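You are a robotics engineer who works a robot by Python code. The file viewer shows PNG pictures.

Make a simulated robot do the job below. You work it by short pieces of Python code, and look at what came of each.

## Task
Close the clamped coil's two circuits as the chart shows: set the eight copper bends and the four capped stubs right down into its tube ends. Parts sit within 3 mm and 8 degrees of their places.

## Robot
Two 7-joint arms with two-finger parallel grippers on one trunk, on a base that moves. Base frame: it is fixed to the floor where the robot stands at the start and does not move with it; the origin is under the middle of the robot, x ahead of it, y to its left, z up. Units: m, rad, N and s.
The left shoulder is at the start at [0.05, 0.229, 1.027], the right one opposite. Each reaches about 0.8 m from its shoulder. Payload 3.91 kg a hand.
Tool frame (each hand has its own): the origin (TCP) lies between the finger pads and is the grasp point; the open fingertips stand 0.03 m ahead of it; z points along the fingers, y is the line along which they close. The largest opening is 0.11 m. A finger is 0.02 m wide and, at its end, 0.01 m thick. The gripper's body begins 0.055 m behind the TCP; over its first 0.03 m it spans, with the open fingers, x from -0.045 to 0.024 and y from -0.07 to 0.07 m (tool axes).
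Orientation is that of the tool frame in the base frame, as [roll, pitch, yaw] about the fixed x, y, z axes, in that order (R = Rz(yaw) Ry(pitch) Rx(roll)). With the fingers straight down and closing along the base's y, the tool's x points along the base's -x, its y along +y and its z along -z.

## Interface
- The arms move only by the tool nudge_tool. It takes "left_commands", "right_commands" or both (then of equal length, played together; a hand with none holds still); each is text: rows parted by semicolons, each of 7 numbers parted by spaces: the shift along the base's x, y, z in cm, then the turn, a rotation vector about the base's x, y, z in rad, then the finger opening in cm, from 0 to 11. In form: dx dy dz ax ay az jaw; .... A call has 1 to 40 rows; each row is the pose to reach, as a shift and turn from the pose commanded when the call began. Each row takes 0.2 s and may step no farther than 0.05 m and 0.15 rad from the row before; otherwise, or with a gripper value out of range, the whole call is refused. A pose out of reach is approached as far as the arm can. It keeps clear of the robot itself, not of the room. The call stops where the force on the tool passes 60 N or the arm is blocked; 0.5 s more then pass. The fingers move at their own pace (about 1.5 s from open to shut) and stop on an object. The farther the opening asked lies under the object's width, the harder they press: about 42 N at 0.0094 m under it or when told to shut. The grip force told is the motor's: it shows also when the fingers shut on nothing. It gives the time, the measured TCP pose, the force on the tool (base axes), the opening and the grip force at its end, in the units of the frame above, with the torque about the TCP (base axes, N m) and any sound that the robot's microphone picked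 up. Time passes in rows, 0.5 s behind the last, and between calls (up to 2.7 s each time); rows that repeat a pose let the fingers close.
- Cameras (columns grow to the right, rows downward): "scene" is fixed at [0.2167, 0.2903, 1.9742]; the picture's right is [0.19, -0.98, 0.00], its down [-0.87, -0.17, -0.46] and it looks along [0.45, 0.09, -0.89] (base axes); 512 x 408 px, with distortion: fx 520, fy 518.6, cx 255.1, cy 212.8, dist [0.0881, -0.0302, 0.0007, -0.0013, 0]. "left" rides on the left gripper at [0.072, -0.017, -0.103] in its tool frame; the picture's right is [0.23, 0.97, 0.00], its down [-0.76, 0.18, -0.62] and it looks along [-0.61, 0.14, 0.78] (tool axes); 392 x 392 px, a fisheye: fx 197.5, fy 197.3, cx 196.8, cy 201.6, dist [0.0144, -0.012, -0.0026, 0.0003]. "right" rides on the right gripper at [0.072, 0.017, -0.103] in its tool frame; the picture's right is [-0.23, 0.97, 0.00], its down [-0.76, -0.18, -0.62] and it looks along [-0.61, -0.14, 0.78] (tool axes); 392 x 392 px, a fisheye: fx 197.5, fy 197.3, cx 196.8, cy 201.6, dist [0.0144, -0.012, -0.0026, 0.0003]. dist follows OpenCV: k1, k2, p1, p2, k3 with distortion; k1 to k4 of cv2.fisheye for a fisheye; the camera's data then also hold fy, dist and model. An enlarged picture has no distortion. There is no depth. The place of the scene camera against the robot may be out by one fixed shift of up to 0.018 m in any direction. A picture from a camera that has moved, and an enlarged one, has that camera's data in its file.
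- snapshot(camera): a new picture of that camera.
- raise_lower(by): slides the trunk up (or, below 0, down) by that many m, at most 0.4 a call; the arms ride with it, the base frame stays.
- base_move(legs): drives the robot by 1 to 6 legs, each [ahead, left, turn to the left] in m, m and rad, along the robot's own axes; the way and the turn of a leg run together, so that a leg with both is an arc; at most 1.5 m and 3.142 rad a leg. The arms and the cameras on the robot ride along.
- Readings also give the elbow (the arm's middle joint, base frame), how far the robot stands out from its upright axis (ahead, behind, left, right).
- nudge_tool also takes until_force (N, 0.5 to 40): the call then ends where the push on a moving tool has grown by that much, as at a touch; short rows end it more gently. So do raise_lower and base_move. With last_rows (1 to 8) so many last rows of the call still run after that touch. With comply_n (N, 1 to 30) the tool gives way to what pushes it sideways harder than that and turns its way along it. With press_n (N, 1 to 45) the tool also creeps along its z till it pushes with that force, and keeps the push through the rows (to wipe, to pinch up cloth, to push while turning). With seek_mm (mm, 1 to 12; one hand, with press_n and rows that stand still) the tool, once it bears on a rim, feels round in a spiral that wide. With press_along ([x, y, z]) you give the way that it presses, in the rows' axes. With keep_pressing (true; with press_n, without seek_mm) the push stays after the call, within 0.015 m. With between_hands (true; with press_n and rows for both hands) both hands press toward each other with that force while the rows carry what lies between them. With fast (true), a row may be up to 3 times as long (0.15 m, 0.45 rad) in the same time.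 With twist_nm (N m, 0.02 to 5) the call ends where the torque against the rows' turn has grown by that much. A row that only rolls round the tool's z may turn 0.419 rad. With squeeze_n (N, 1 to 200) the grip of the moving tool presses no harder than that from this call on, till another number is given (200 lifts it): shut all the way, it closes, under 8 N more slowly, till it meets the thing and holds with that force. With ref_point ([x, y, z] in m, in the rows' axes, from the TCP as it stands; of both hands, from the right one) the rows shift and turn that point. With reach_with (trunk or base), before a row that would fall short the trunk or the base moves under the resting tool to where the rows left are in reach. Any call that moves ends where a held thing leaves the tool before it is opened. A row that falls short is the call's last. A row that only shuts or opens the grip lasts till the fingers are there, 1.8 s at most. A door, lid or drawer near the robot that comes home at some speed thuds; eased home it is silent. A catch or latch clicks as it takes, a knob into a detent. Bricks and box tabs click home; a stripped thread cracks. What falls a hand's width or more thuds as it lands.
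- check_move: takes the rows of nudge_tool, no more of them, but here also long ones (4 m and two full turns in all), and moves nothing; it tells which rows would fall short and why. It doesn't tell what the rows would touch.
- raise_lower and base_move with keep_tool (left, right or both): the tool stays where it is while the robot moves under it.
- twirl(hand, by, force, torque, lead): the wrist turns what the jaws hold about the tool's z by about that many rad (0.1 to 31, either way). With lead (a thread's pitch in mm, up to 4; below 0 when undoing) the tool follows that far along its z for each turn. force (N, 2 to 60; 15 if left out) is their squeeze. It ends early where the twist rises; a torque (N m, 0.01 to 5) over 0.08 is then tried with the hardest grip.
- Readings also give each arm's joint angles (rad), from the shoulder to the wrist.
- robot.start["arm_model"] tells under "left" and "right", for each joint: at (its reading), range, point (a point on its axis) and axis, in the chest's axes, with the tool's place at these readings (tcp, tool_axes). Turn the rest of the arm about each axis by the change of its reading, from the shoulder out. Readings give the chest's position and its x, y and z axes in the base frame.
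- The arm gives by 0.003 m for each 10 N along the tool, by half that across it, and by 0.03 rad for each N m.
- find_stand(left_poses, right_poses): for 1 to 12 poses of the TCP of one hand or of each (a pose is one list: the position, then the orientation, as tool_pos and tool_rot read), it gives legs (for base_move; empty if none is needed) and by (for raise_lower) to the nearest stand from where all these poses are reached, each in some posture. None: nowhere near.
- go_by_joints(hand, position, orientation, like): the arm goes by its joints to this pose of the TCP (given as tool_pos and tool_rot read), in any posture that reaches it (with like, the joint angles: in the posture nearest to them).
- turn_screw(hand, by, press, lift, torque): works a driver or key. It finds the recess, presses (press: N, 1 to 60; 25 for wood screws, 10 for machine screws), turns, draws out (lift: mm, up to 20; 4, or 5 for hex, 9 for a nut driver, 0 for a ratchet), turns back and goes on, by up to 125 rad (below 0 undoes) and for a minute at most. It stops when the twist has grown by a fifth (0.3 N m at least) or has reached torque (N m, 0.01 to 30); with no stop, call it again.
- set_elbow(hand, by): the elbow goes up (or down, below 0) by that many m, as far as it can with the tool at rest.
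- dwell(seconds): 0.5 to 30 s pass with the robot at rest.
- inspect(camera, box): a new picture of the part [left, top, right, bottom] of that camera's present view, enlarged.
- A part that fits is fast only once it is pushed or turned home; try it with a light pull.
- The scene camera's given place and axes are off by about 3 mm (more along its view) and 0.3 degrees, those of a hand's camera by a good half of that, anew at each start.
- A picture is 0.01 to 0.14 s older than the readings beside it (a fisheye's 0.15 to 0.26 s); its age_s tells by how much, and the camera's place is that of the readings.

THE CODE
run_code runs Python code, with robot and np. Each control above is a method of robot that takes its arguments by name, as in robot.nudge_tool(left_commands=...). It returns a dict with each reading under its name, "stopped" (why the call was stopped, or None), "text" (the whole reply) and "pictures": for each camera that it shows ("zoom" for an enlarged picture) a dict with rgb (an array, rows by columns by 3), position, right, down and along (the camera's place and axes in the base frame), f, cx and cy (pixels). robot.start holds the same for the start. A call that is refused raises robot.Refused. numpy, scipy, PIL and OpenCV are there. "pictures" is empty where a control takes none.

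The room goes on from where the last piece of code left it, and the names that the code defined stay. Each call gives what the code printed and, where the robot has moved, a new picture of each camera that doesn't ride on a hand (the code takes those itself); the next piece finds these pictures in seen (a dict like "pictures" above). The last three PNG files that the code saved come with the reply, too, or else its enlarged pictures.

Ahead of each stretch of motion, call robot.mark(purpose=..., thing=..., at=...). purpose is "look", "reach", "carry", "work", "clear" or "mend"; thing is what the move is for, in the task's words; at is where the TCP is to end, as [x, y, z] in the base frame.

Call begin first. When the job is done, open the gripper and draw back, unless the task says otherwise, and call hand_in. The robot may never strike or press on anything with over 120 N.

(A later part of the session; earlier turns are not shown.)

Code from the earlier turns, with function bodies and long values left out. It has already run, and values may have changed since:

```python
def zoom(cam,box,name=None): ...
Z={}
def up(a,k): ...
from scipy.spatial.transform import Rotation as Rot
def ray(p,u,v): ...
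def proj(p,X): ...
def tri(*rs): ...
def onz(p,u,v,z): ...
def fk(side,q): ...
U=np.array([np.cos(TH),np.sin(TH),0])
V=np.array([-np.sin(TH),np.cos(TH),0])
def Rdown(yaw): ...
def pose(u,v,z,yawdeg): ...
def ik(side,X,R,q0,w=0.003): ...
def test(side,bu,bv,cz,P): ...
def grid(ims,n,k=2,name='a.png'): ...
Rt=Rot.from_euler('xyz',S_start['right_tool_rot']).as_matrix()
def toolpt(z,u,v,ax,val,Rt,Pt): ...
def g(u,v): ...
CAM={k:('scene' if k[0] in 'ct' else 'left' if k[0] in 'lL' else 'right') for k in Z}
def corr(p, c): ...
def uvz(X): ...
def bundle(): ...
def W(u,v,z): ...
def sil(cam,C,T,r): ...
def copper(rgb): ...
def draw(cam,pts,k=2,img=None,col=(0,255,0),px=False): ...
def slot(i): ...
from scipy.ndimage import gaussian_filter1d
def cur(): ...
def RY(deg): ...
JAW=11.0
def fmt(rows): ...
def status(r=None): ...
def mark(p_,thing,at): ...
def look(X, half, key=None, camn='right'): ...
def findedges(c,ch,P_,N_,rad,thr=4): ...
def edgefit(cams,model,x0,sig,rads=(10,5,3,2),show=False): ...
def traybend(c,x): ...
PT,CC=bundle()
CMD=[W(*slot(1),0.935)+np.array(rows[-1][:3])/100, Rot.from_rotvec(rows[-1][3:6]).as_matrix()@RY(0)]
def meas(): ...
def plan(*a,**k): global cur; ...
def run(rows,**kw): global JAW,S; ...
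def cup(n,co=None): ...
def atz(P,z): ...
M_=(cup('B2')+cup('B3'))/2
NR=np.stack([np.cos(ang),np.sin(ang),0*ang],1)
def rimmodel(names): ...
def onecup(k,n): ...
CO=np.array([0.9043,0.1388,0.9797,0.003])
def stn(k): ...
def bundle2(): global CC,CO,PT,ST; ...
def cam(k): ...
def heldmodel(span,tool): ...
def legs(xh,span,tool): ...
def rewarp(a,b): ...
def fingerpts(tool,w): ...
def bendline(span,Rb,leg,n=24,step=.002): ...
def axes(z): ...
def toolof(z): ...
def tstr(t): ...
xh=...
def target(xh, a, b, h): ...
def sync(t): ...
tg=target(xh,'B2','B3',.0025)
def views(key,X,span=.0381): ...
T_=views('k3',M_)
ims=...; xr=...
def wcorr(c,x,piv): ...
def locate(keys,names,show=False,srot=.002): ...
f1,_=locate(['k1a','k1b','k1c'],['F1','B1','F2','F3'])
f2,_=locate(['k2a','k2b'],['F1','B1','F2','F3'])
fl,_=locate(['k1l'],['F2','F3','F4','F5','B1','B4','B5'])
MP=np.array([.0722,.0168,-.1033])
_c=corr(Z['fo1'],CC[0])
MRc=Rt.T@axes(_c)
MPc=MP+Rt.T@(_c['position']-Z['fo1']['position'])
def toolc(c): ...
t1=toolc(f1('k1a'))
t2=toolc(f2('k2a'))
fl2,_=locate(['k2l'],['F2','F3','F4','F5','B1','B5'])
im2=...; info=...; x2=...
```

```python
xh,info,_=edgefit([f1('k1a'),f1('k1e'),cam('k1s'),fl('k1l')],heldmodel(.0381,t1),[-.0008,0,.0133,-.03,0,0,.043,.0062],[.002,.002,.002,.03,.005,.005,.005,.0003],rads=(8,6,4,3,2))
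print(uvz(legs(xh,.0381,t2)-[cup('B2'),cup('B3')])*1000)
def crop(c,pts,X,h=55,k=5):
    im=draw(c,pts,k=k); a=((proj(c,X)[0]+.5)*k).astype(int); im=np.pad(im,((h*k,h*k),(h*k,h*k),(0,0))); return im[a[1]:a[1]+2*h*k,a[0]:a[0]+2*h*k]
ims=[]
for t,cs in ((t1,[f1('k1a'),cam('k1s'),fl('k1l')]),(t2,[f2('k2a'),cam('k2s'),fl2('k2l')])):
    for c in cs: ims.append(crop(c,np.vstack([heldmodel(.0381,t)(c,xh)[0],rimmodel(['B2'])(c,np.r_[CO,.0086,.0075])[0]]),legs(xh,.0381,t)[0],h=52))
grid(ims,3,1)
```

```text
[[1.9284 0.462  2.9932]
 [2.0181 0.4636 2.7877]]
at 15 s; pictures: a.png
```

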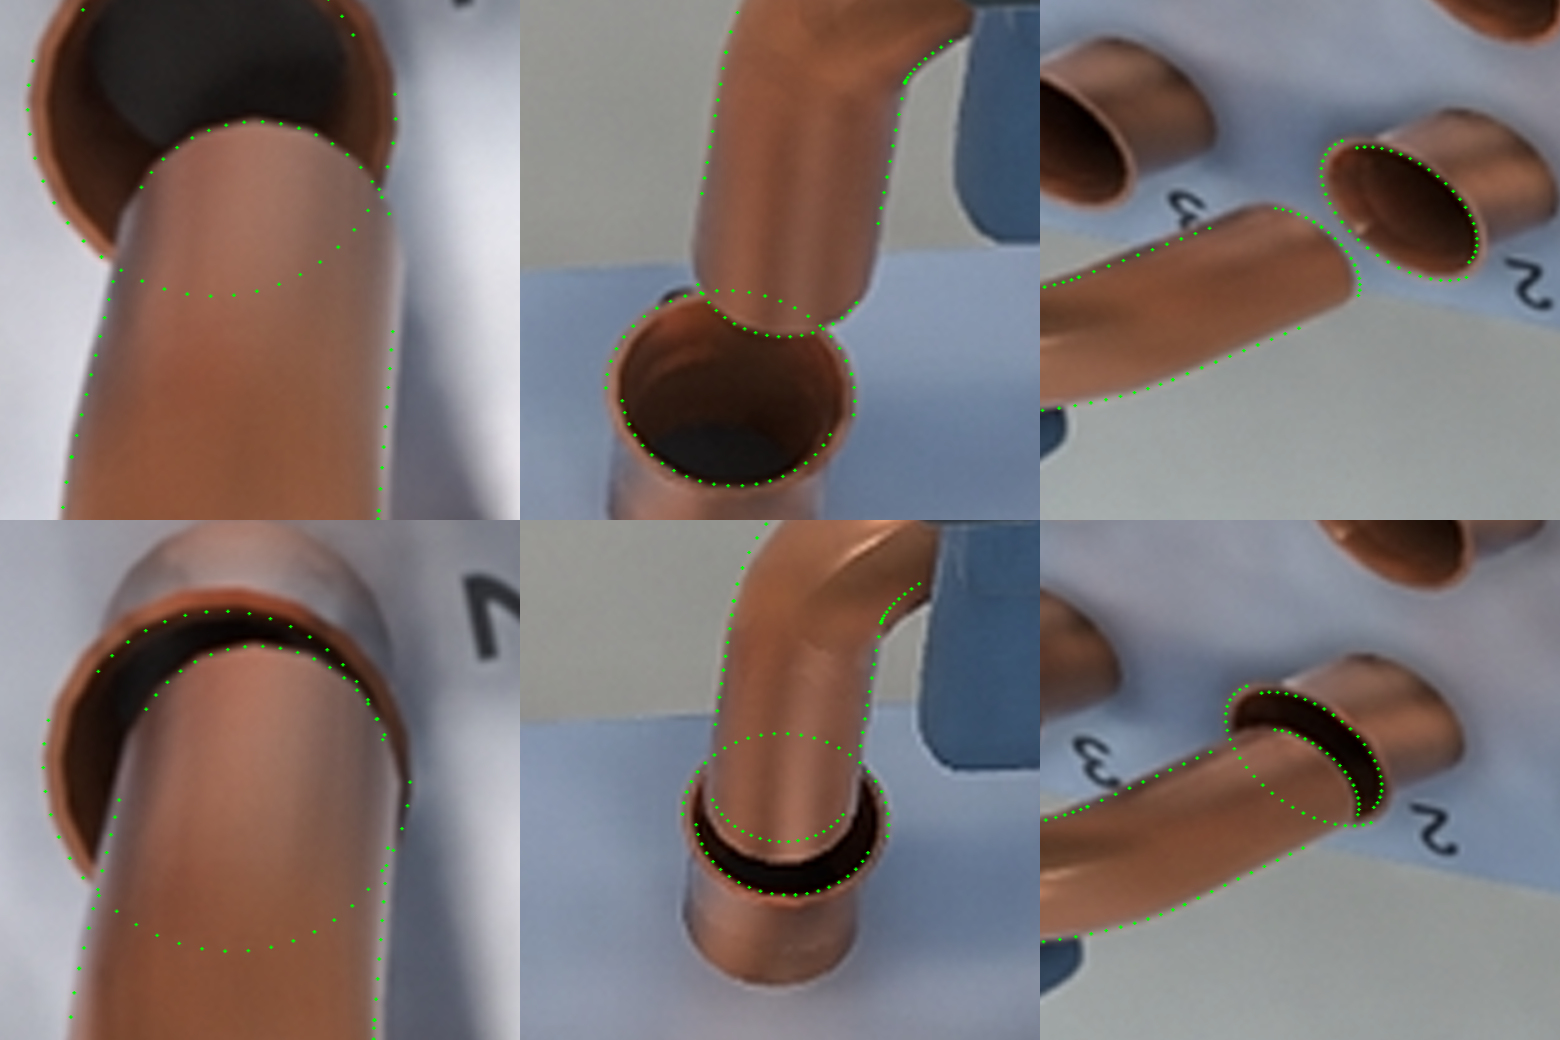

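```python
S=robot.dwell(seconds=0.5);status();print(S['chest position'],S['robot x, y, heading'],S['left_tool_pos'])
T_=views('k3',M_)
f3,_=locate(['k3a','k3b'],['F1','B1','F2','F3']);t3=toolc(f3('k3a'));print(tstr(t3))
print(uvz(legs(xh,.0381,t3)-[cup('B2'),cup('B3')])*1000)
grid([crop(c,np.vstack([heldmodel(.0381,t3)(c,xh)[0],rimmodel(['B2'])(c,np.r_[CO,.0086,.0075])[0]]),legs(xh,.0381,t3)[0],h=52) for c in (f3('k3a'),cam('k3s'))],2,1)
```

```text
t 15.8 uvz [0.9387 0.0656 1.0396] yaw -89.86 lean(u,v) deg -2.67 -0.12 F [ 0.8 -0.5 -0.3] T [-0.03 -0.02  0.02] w 0.0111 41.3 stop None
   | right_mean force: [0.24, 0.12, -0.16]
[0.3451, 0.3413, 1.1765] [0.3448, 0.3432, 0.252] [0.5802, 0.6843, 1.3657]
tool [ 939.6   65.9 1039.8] yaw -89.86 lean -2.60 -0.03
locate ['k3a', 'k3b'] [ 0.15 -0.9  -0.25  0.66  0.18  0.46  8.68  7.4 ] (246, 0.24)
[ 939.8   65.1 1039.5] yaw -89.84 lean -2.61 0.00
[[0.6817 0.9697 2.3614]
 [0.7774 0.9715 2.1224]]
at 16 s; pictures: scene, a.png
```

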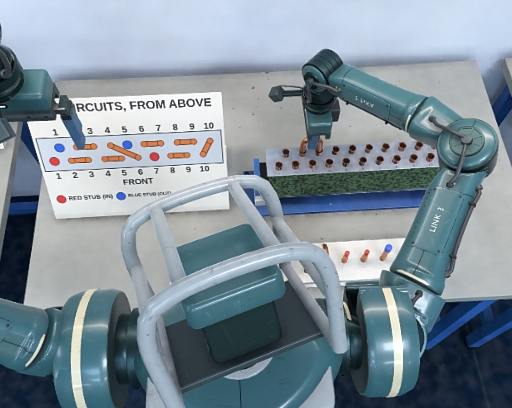

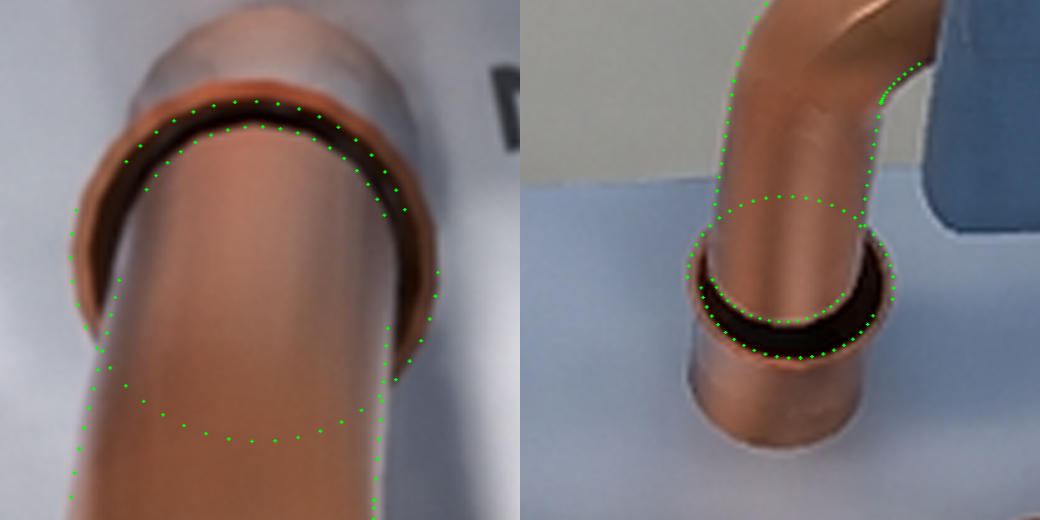

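```python
sync(t3); tg=target(xh,'B2','B3',0)
P0=CMD[0]+W(-.0006,-.0009,-.001)
mark('work','copper bend',P0-[0,0,.014])
rows=[list((P0-[0,0,.002*i]-CMD[0])*100)+[0,0,0,0] for i in range(11)]
run(rows,until_force=8)
T_=views('k4',M_); print('depth',(tg[0][2]-T_[0][2])*1000)
look(M_+[0,0,.02],.06,'k4l','left')
grid([up(Z['k4a']['rgb'],2),up(Z['k4s']['rgb'],2)[:784,100:884],up(Z['k4l']['rgb'],2)],2,1)
```

```text
t 18.8 uvz [0.9378 0.0647 1.0229] yaw -89.86 lean(u,v) deg -2.67 -0.01 F [ 0.2  0.  -0.7] T [ 0.01 -0.02  0.01] w 0.0111 42.2 stop stopped in row 11 (right hand): the force on the tool changed by as much as was asked; the commanded pose now lies on the row's line, as far along as the tool got
   | right joints allow a turn about the tool's z of: [4.014, -2.269]
   | stopped in row 11 (right hand): the force on the tool changed by as much as was asked; the commanded pose now lies on the row's line, as far along as the tool got
   cmd [0.9378 0.0647 1.0229]
tool [ 939.3   65.  1022.9] yaw -89.76 lean -2.68 0.10
depth 14.387762600076792
at 19 s; pictures: scene, a.png
```

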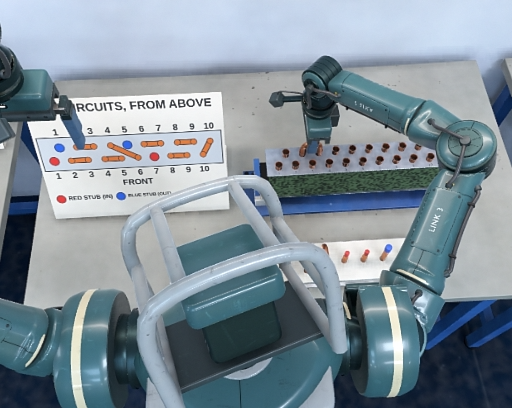

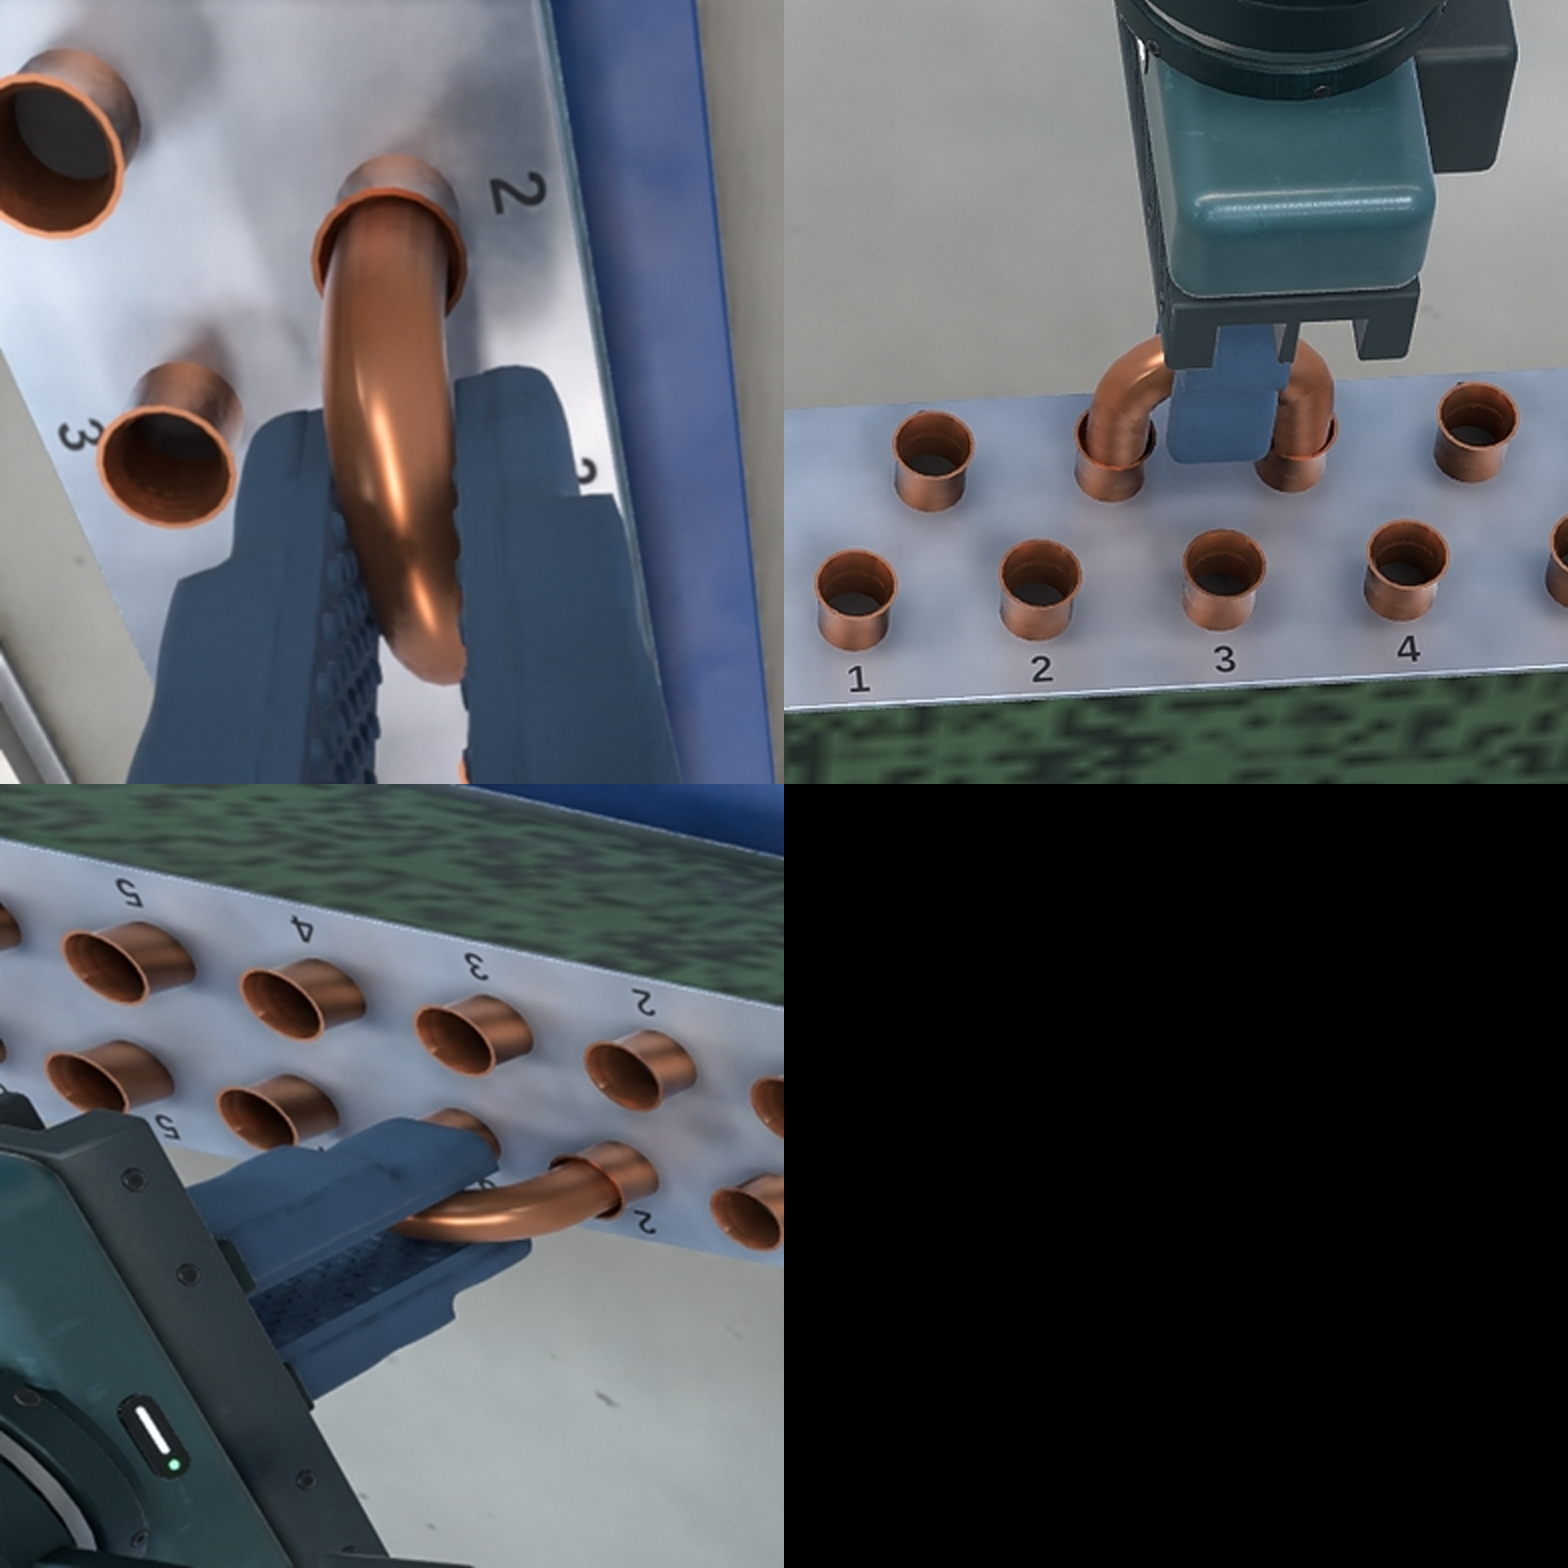

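```python
def botmodel(names):
    def m(c,x):
        P_=[];N_=[]
        for n in names:
            C=cup(n); d=c['position']-C; d[2]=0; d/=np.linalg.norm(d); o=NR@d<.1
            P_.append(C-[0,0,x[0]]+NR[o]*x[1]);N_.append(-NR[o])
        return np.vstack(P_),np.vstack(N_)
    return m
xb,info,ims=edgefit([f1('k1b'),f1('k1c')],botmodel(['F1','B1','F2','F3']),[.014,.0068],[.005,.001],rads=(6,4,3,2),show=True);print('floor depth, radius',xb*1000,info)
mark('work','copper bend',CMD[0])
run([[0,0,-.3,0,0,0,0],[0,0,-.6,0,0,0,0]])
T_=views('k5',M_); print('depth',(tg[0][2]-T_[0][2])*1000)
grid([ims[1],up(Z['k5a']['rgb'],2)],2,1)
```

```text
floor depth, radius [14.2371  6.9009] (90, 0.23)
t 19.6 uvz [0.9378 0.0647 1.0228] yaw -89.81 lean(u,v) deg -2.67 -0.18 F [-1.9 -1.  13.7] T [-0.1   0.11  0.01] w 0.0111 42.1 stop None
   | right joints allow a turn about the tool's z of: [4.014, -2.269]
   cmd [0.9378 0.0647 1.0169]
tool [ 939.4   64.9 1022.7] yaw -89.77 lean -2.67 0.12
depth 14.514378306530462
at 20 s; pictures: scene, a.png
```

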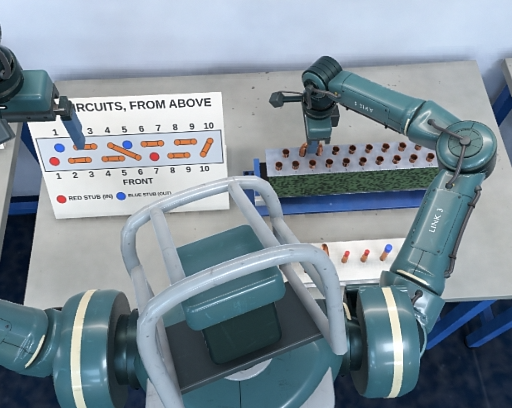

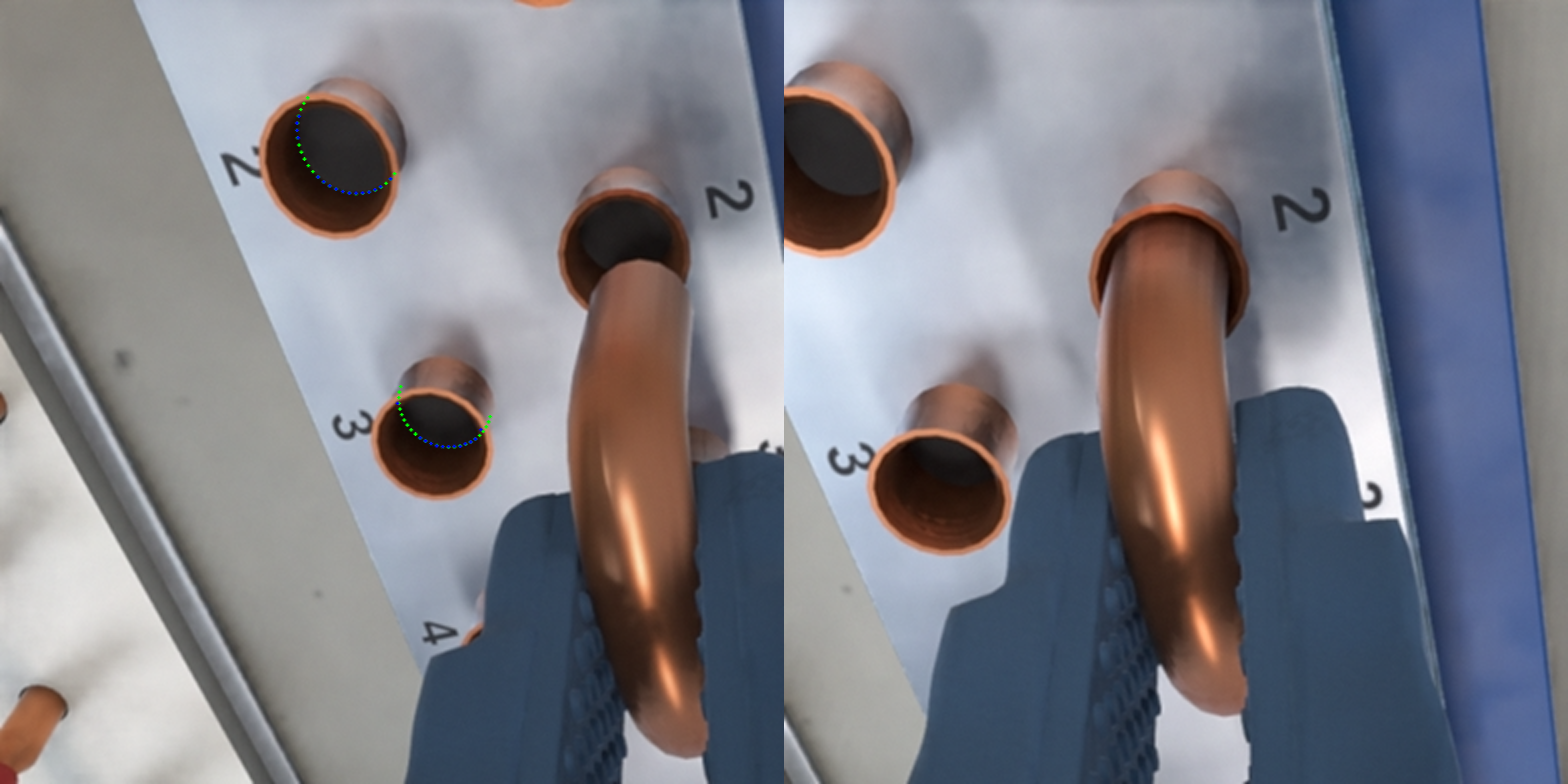

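```python
def camc(k): return corr(Z[k],CC[0])
for k,pts in (('h1a',[(239,597),(519,535)]),('k1e',[(912,607),(1412,510)]),('k2a',[(157,568),(608,480)])):
    c=camc(k);t=toolc(c); print(k,[toolpt(c,*g(u,v),0,.01,t[1],t[0]) for u,v in pts])
print([toolpt(camc(k),*g(u,v),0,.01,toolc(camc(k))[1],toolc(camc(k))[0]) for k,(u,v) in (('fo1',(580,139)),('fo2',(903,205)))])
CMD[0]=W(.9390,.0644,1.0169)
def slot(i): v=0.3543-0.045*(i-1); return np.array([0.7193+(0.3543-v)*0.0048,v])
def release(up_,jaw=2.4):
    return [[0,0,up_*100,0,0,0,0],[0,0,up_*100,0,0,0,jaw]]
def let_go_and_reach(up_,jaw,G,thing,last,zup=1.055,yaw=.25,jaw2=2.6):
    # ease the push, open, draw up; then swing to the next part
    global JAW
    mark('clear',last,atz(CMD[0],zup))
    run(release(up_,jaw))
    a=uvz(CMD[0]); b=uvz(G); k=(a[0]-.84)/(a[0]-b[0])
    pts=[atz(CMD[0],zup+.012),W(.84,a[1]+k*(b[1]-a[1]),zup),atz(G,G[2]+.07),G]
    d=np.cumsum(np.linalg.norm(np.diff(np.vstack([CMD[0]]+pts),axis=0),axis=1))
    rows=plan(pts,RY(yaw),jaw2,rot=((d[0]-.012)/d[-1],(d[-1]-.035)/d[-1]),jw=(.3,.7),blend=.018)
    mark('reach',thing,G); run(rows)
def traylook(i,key):
    sp=.0381 if i<8 else .066
    look(W(*slot(i),.853),.04 if i<8 else .055,key); c=camc(key); t=toolc(c)
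    def m(c,x):
        C,T=bendline(sp,.01905,.0271,step=.002); k=(C[:,0]>0)|(C[:,2]>-.012); C=C[k];T=T[k]
        R_=t[1]@Rot.from_rotvec(x[3:6]).as_matrix()@np.diag([1.,-1,-1]); return sil(c,C@R_.T+t[0]+t[1]@x[:3],T@R_.T,x[6])
    r0=Rot.from_matrix(t[1].T@RY(.27)).as_rotvec()
    x,info,ims=edgefit([c],m,[0,0,t[0][2]-.8662,*r0,.0061],[.002,.002,.0003,.005,.002,.005,.0002],rads=(14,8,4,3,2),show=True)
    print('tool',tstr(t),'bend in tool',np.round(x*1000,2),info); return x,ims[0]
let_go_and_reach(.0055,2.4,W(*slot(2),.880),'copper bend','copper bend')
xg,im=traylook(2,'g2'); look(M_,.08,'s2','scene')
grid([im,up(Z['s2']['rgb'],2)[:784,100:884]],2,1)
```

```text
h1a [array([ 10.    , -14.2291,  26.8143]), array([10.    , 12.4579, 27.0992])]
k1e [array([ 10.    , -20.7814,  -0.91  ]), array([10.    , 18.8831, -1.4245])]
k2a [array([ 10.    , -20.675 ,  -1.3298]), array([10.    , 19.2963, -1.7486])]
[array([ 10.    , -55.5777,  26.849 ]), array([10.    , 53.6843, 26.5728])]
t 20.4 uvz [0.9388 0.0644 1.0212] yaw -89.75 lean(u,v) deg -2.73 -0.18 F [-0.5  0.1  0.3] T [-0.02  0.01 -0.03] w 0.024 0.0 stop None
   | right joints allow a turn about the tool's z of: [4.014, -2.269]
   cmd [0.939  0.0644 1.0224]
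t 24.1 uvz [0.7198 0.3105 0.879 ] yaw -0.03 lean(u,v) deg -0.11 -0.43 F [ 0.   0.4 -1.2] T [ 0.01 -0.02 -0.01] w 0.024 0.1 stop None
   | right joints allow a turn about the tool's z of: [4.363, -1.571]
   cmd [0.7195 0.3093 0.88  ]
tool [718.  310.2 877.9] yaw 0.10 lean -0.18 -0.45 bend in tool [-1.25 -0.39 11.69 -8.22 -3.1   1.41  6.05] (67, 0.26)
at 24 s; pictures: scene, a.png
```

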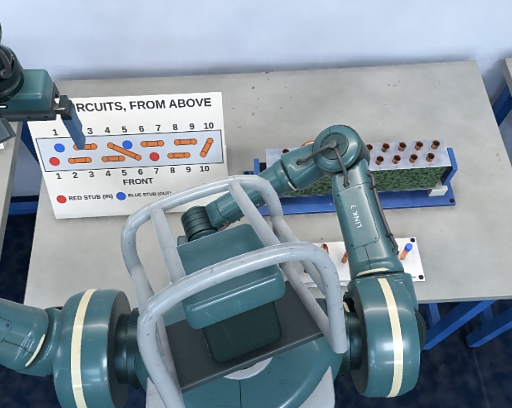

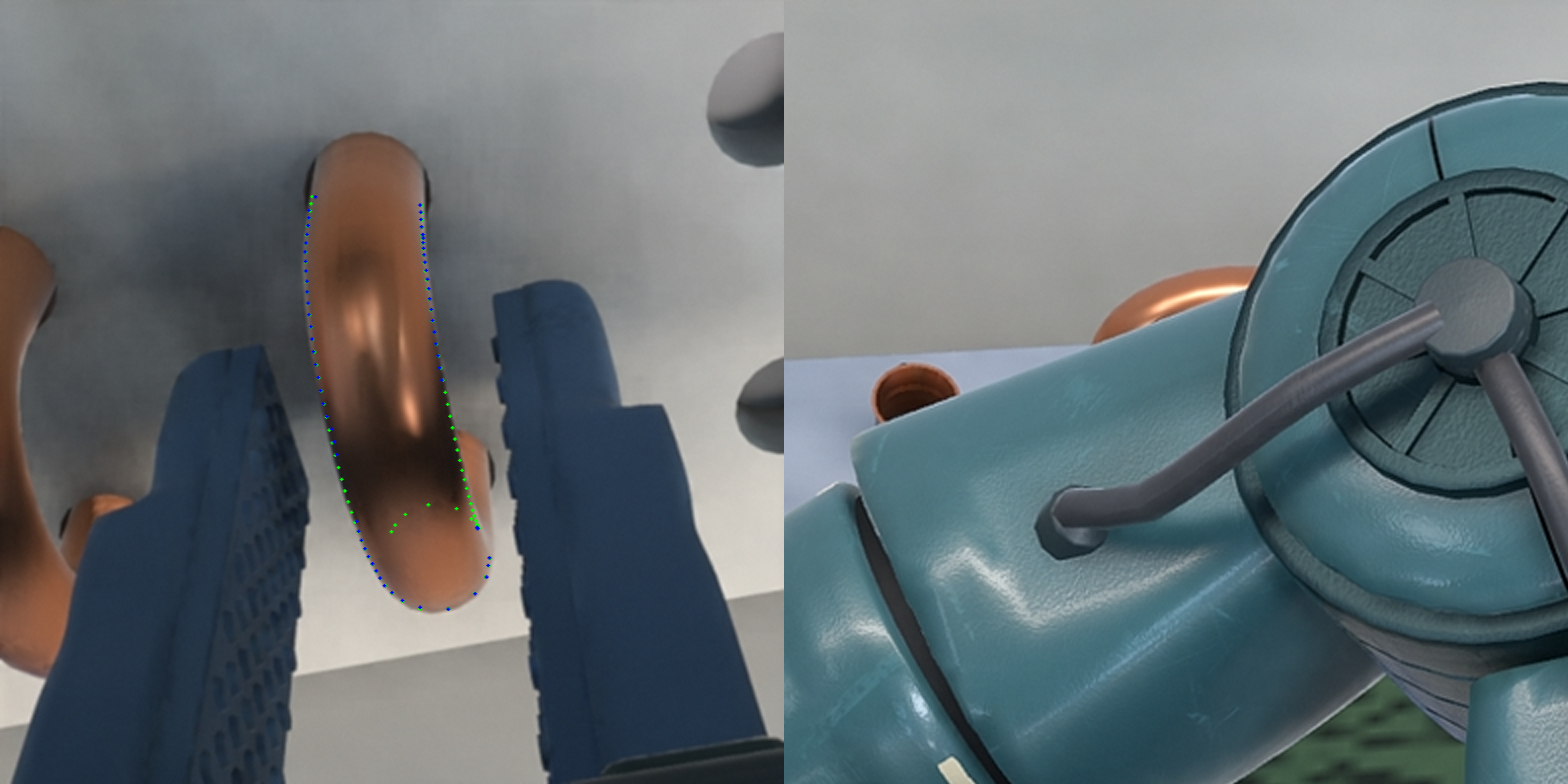

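```python
MPc=MPc+np.array([.001,.00087,0])
def plan(pts,Rend,jaw=None,rot=(0,1),jw=(0,1),vmax=.042,blend=.02,nmin=2,acc=2.5,dec=4):
    P0,R0_=CMD; pts=np.vstack([P0]+list(pts)); d=np.r_[0,np.cumsum(np.linalg.norm(np.diff(pts,axis=0),axis=1))]
    L=max(d[-1],1e-6); M=600; s=np.linspace(0,1,M); Q=np.stack([np.interp(s*L,d,pts[:,i]) for i in range(3)],1)
    if len(pts)>2:
        E=np.vstack([2*Q[0]-Q[:0:-1],Q,2*Q[-1]-Q[-2::-1]]); Q=gaussian_filter1d(E,blend/2/L*M,axis=0)[M-1:2*M-1]
    rv=Rot.from_matrix(Rend@R0_.T).as_rotvec()
    ramp=lambda a:np.clip((s-a[0])/(a[1]-a[0]),0,1)
    fr=ramp(rot); fj=ramp(jw); jaw=JAW if jaw is None else jaw
    cost=np.r_[0,np.cumsum(np.maximum(np.linalg.norm(np.diff(Q,axis=0),axis=1)/vmax,np.diff(fr)*np.linalg.norm(rv)/.14)+1e-9)]
    n=nmin
    while True:
        t=np.arange(n)+.5; vel=np.minimum(1,np.minimum(t/acc,((n-t)/dec)**1.8))
        if vel.sum()>=cost[-1]: break
        n+=1
    si=np.interp(np.cumsum(vel)/vel.sum()*cost[-1],cost,s)
    return [list((np.array([np.interp(x,s,Q[:,i]) for i in range(3)])-P0)*100)+list(rv*np.interp(x,s,fr))+[JAW+(jaw-JAW)*np.interp(x,s,fj)] for x in si]
XH0=np.array([0,0,.013,0,0,0,.0439,.0061])
def carry(tg,thing,zup=1.066,lift=.055):
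    a=uvz(CMD[0]); b=uvz(tg[0]); k=(.845-a[0])/(b[0]-a[0])
    pts=[CMD[0]+[0,0,lift],W(.845,a[1]+k*(b[1]-a[1]),zup+.008),atz(tg[0],zup+.012),tg[0]]
    d=np.cumsum(np.linalg.norm(np.diff(np.vstack([CMD[0]]+pts),axis=0),axis=1))
    rows=plan(pts,tg[1],0,rot=((d[0]-.015)/d[-1],(d[-1]-.025)/d[-1]),blend=.018)
    mark('carry',thing,tg[0]-[0,0,.02]); run(rows)
def hoverlook(key,a,b,free,x0=XH0,span=.0381):
    M_=(cup(a)+cup(b))/2; views(key,M_,span)
    f,im0=locate([key+'a',key+'b'],free,show=True); t=toolc(f(key+'a')); print('seen',tstr(t),'| camera data',tstr(toolc(camc(key+'a'))))
    x,info,im=edgefit([f(key+'a')],heldmodel(span,t),x0,[.0007,.0005,.0005,.03,.002,.005,.0001,.0002],rads=(6,4,3,2),show=True)
    print('held',np.round(x*1000,1),info,'legs (hand cam)',np.round(uvz(legs(x,span,t)-[cup(a),cup(b)])*1000,2).tolist())
    hm=heldmodel(span,t)
    y,info,ims=edgefit([cam(key+'s')],lambda c,y:(hm(c,x)[0]+W(*y),hm(c,x)[1]),[0,0,0],[.001,.001,.0005],rads=(4,3,2),show=True)
    print('scene shift',np.round(y*1000,2),info)
    grid([im[0],im0[1],ims[0][:784,100:884],up(Z[key+'s']['rgb'],2)[:784,100:884]],2,1)
    return x,t,y
JAW=2.4
run([[0,0,0,0,0,0,0]])
carry(target(XH0,'F2','F3',.006),'copper bend',zup=1.076)
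xh,t,y=hoverlook('m2','F2','F3',['F1','B1'])
```

```text
t 24.8 uvz [0.7194 0.3103 0.8791] yaw 0.09 lean(u,v) deg -0.11 -0.44 F [-0.6  0.1  0. ] T [ 0.   -0.03  0.01] w 0.0111 42.0 stop None
   | right_mean force: [0.09, 0.19, -0.11]
   | right joints allow a turn about the tool's z of: [4.363, -1.571]
   cmd [0.7195 0.3093 0.88  ]
t 28.5 uvz [0.9049 0.0813 1.0425] yaw -89.88 lean(u,v) deg -0.44 -0.00 F [ 0.1 -0.4  0.1] T [ 0.01 -0.01  0.  ] w 0.0111 41.6 stop None
   | right joints allow a turn about the tool's z of: [3.84, -2.269]
   cmd [0.9042 0.0815 1.0437]
tool [ 906.6   82.  1043.1] yaw -89.84 lean -0.33 0.18
locate ['m2a', 'm2b'] [-0.05 -1.3   0.99 -1.29 -0.34 -1.62  8.68  7.27] (82, 0.01)
seen [ 905.6   79.6 1044.1] yaw -89.93 lean -0.31 0.11 | camera data [ 905.7   81.  1043.1] yaw -89.84 lean -0.33 0.18
held [ -0.6  -0.6  12.1 -14.1   0.3  -3.5  43.9   6.2] (83, 0.22) legs (hand cam) [[1.07, -2.43, 7.36], [1.06, -2.43, 7.28]]
scene shift [ 0.84  0.84 -0.11] (79, 0.27)
at 28 s; pictures: scene, a.png
```

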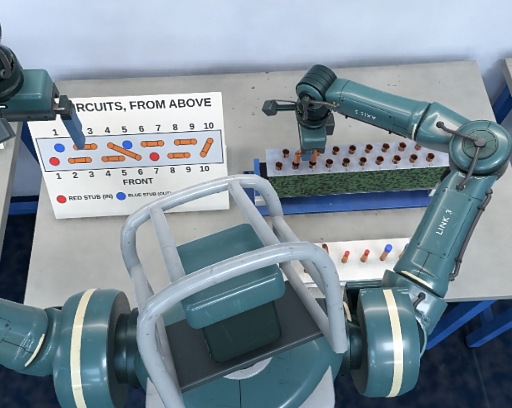

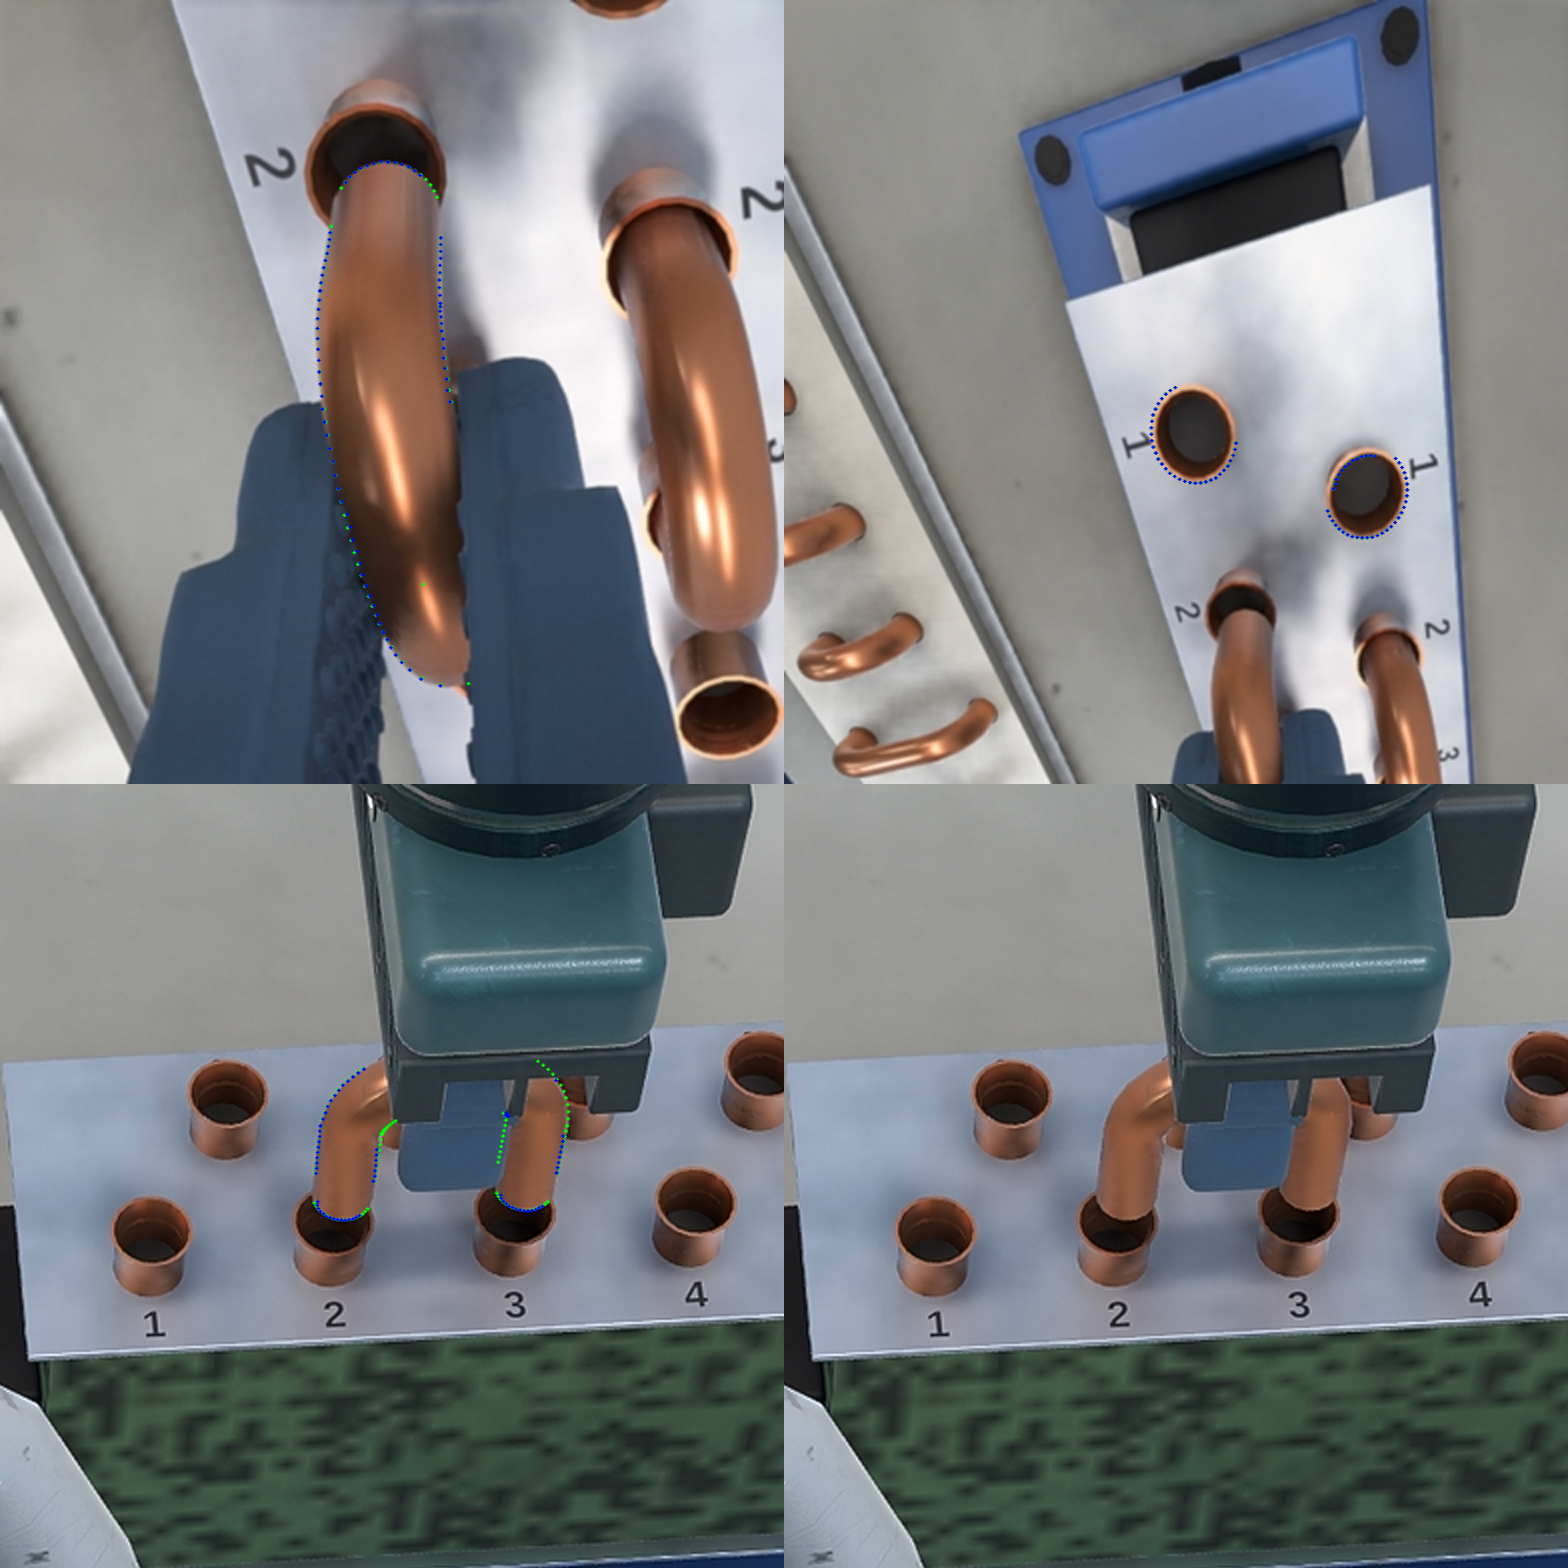

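```python
# the commanded roll is 0.38 deg off my book-keeping
CMD[1]=Rot.from_rotvec(V*np.radians(.36)).as_matrix()@CMD[1]; print(tstr(CMD))
run(plan([CMD[0]+W(-.0012,.0013,-.0045)],CMD[1],nmin=3,acc=1,dec=3))
xh,t,y=hoverlook('m2','F2','F3',['F1','B1'],x0=xh)
```

```text
[ 904.2   81.5 1043.7] yaw -89.71 lean -0.36 0.00
t 29.3 uvz [0.9016 0.0835 1.0363] yaw -89.82 lean(u,v) deg -0.26 0.06 F [ 0.1  1.2 -0.6] T [ 0.    0.   -0.04] w 0.0111 41.8 stop None
   | right joints allow a turn about the tool's z of: [3.84, -2.269]
   cmd [0.903  0.0828 1.0392]
tool [ 902.3   83.3 1037.9] yaw -89.90 lean -0.38 0.06
locate ['m2a', 'm2b'] [ 1.75 -1.46 -0.11 -1.09 -1.32 -0.16  8.63  7.32] (91, 0.02)
seen [ 903.4   80.7 1037.9] yaw -89.91 lean -0.30 0.00 | camera data [ 901.5   82.3 1037.9] yaw -89.90 lean -0.38 0.06
held [ -0.5  -0.4  11.6 -12.4   0.7  -4.7  43.9   6.2] (83, 0.23) legs (hand cam) [[-1.08, -1.32, 1.52], [-1.03, -1.32, 1.49]]
scene shift [ 0.13  1.16 -0.4 ] (88, 0.28)
at 29 s; pictures: scene, a.png
```

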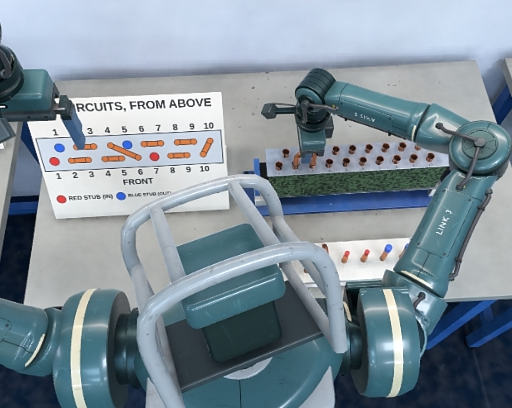

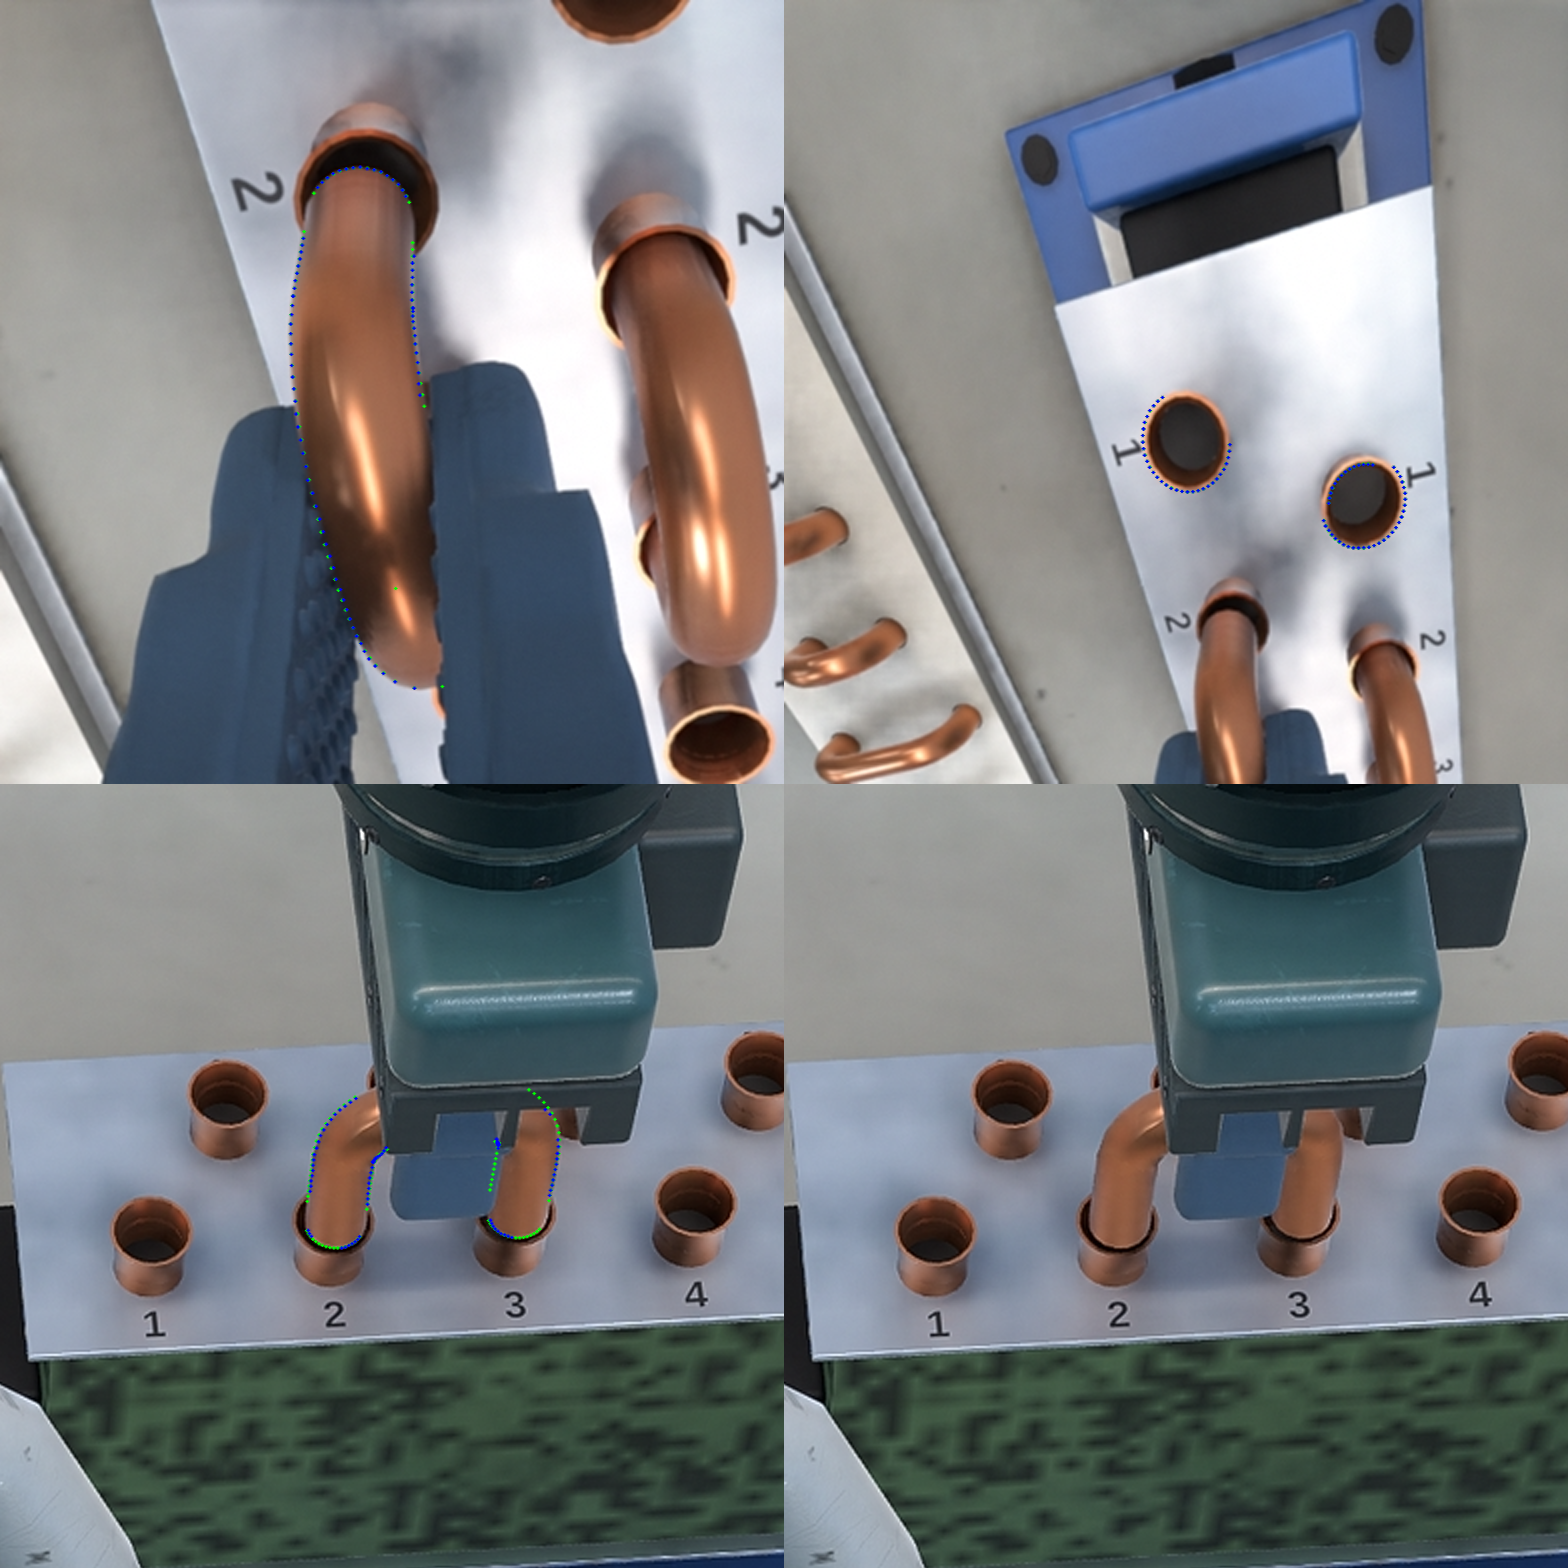

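```python
def insert(du,dv,h,thing,force=10,step=.003,R=None):
    # h: present height of the part's end over the rims
    P0=CMD[0].copy(); R0_=CMD[1].copy(); tot=h+.0143+.009; zs=[min(.4*h,.002)]
    while zs[-1]<tot: zs.append(zs[-1]+(.002 if zs[-1]<h+.002 else step))
    rv=[0,0,0] if R is None else list(Rot.from_matrix(R@R0_.T).as_rotvec())
    mark('work',thing,P0+W(du,dv,-h-.0143))
    run([list(W(du,dv,-z)*100)+rv+[0] for z in zs],until_force=force)
    CMD[0]=atz(P0+W(du,dv,0),CMD[0][2])
def seatlook(key,a,b,x0,span=.0381):
    M_=(cup(a)+cup(b))/2; views(key,M_,span); t=toolc(camc(key+'a'))
    x,info,im=edgefit([camc(key+'a')],heldmodel(span,t),x0,[.0005,.0005,.0005,.03,.002,.005,.00001,.0002],rads=(4,3,2),show=True)
    t=((t[0]+meas()[0])/2,t[1]); CMD[0][2]=t[0][2]
    print('slip',np.round((x-x0)*1000,1),'legs',np.round(uvz(legs(x0,span,t)-[cup(a),cup(b)])*1000,1).tolist())
    grid([up(Z[key+'a']['rgb'],2),up(Z[key+'s']['rgb'],2)[:784,100:884]],2,1)
insert(.0009,.0004,.0015,'copper bend')
seatlook('n2','F2','F3',xh)
```

```text
t 31.9 uvz [0.9032 0.083  1.0209] yaw -89.76 lean(u,v) deg -0.15 -0.06 F [ 2.8 -0.8  0.2] T [-0.01 -0.13  0.04] w 0.0111 42.5 stop stopped in row 10 (right hand): the force on the tool changed by as much as was asked; the commanded pose now lies on the row's line, as far along as the tool got
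   | right joints allow a turn about the tool's z of: [3.84, -2.443]
   | stopped in row 10 (right hand): the force on the tool changed by as much as was asked; the commanded pose now lies on the row's line, as far along as the tool got
   cmd [0.9032 0.083  1.0209]
tool [ 903.7   83.6 1021.9] yaw -89.91 lean -0.28 0.08
slip [-0.1  0.1 -0.   8.  -0.  -1.2  0.  -0. ] legs [[-1.4, 0.9, -14.9], [-1.3, 0.9, -15.0]]
at 32 s; pictures: scene, a.png
```

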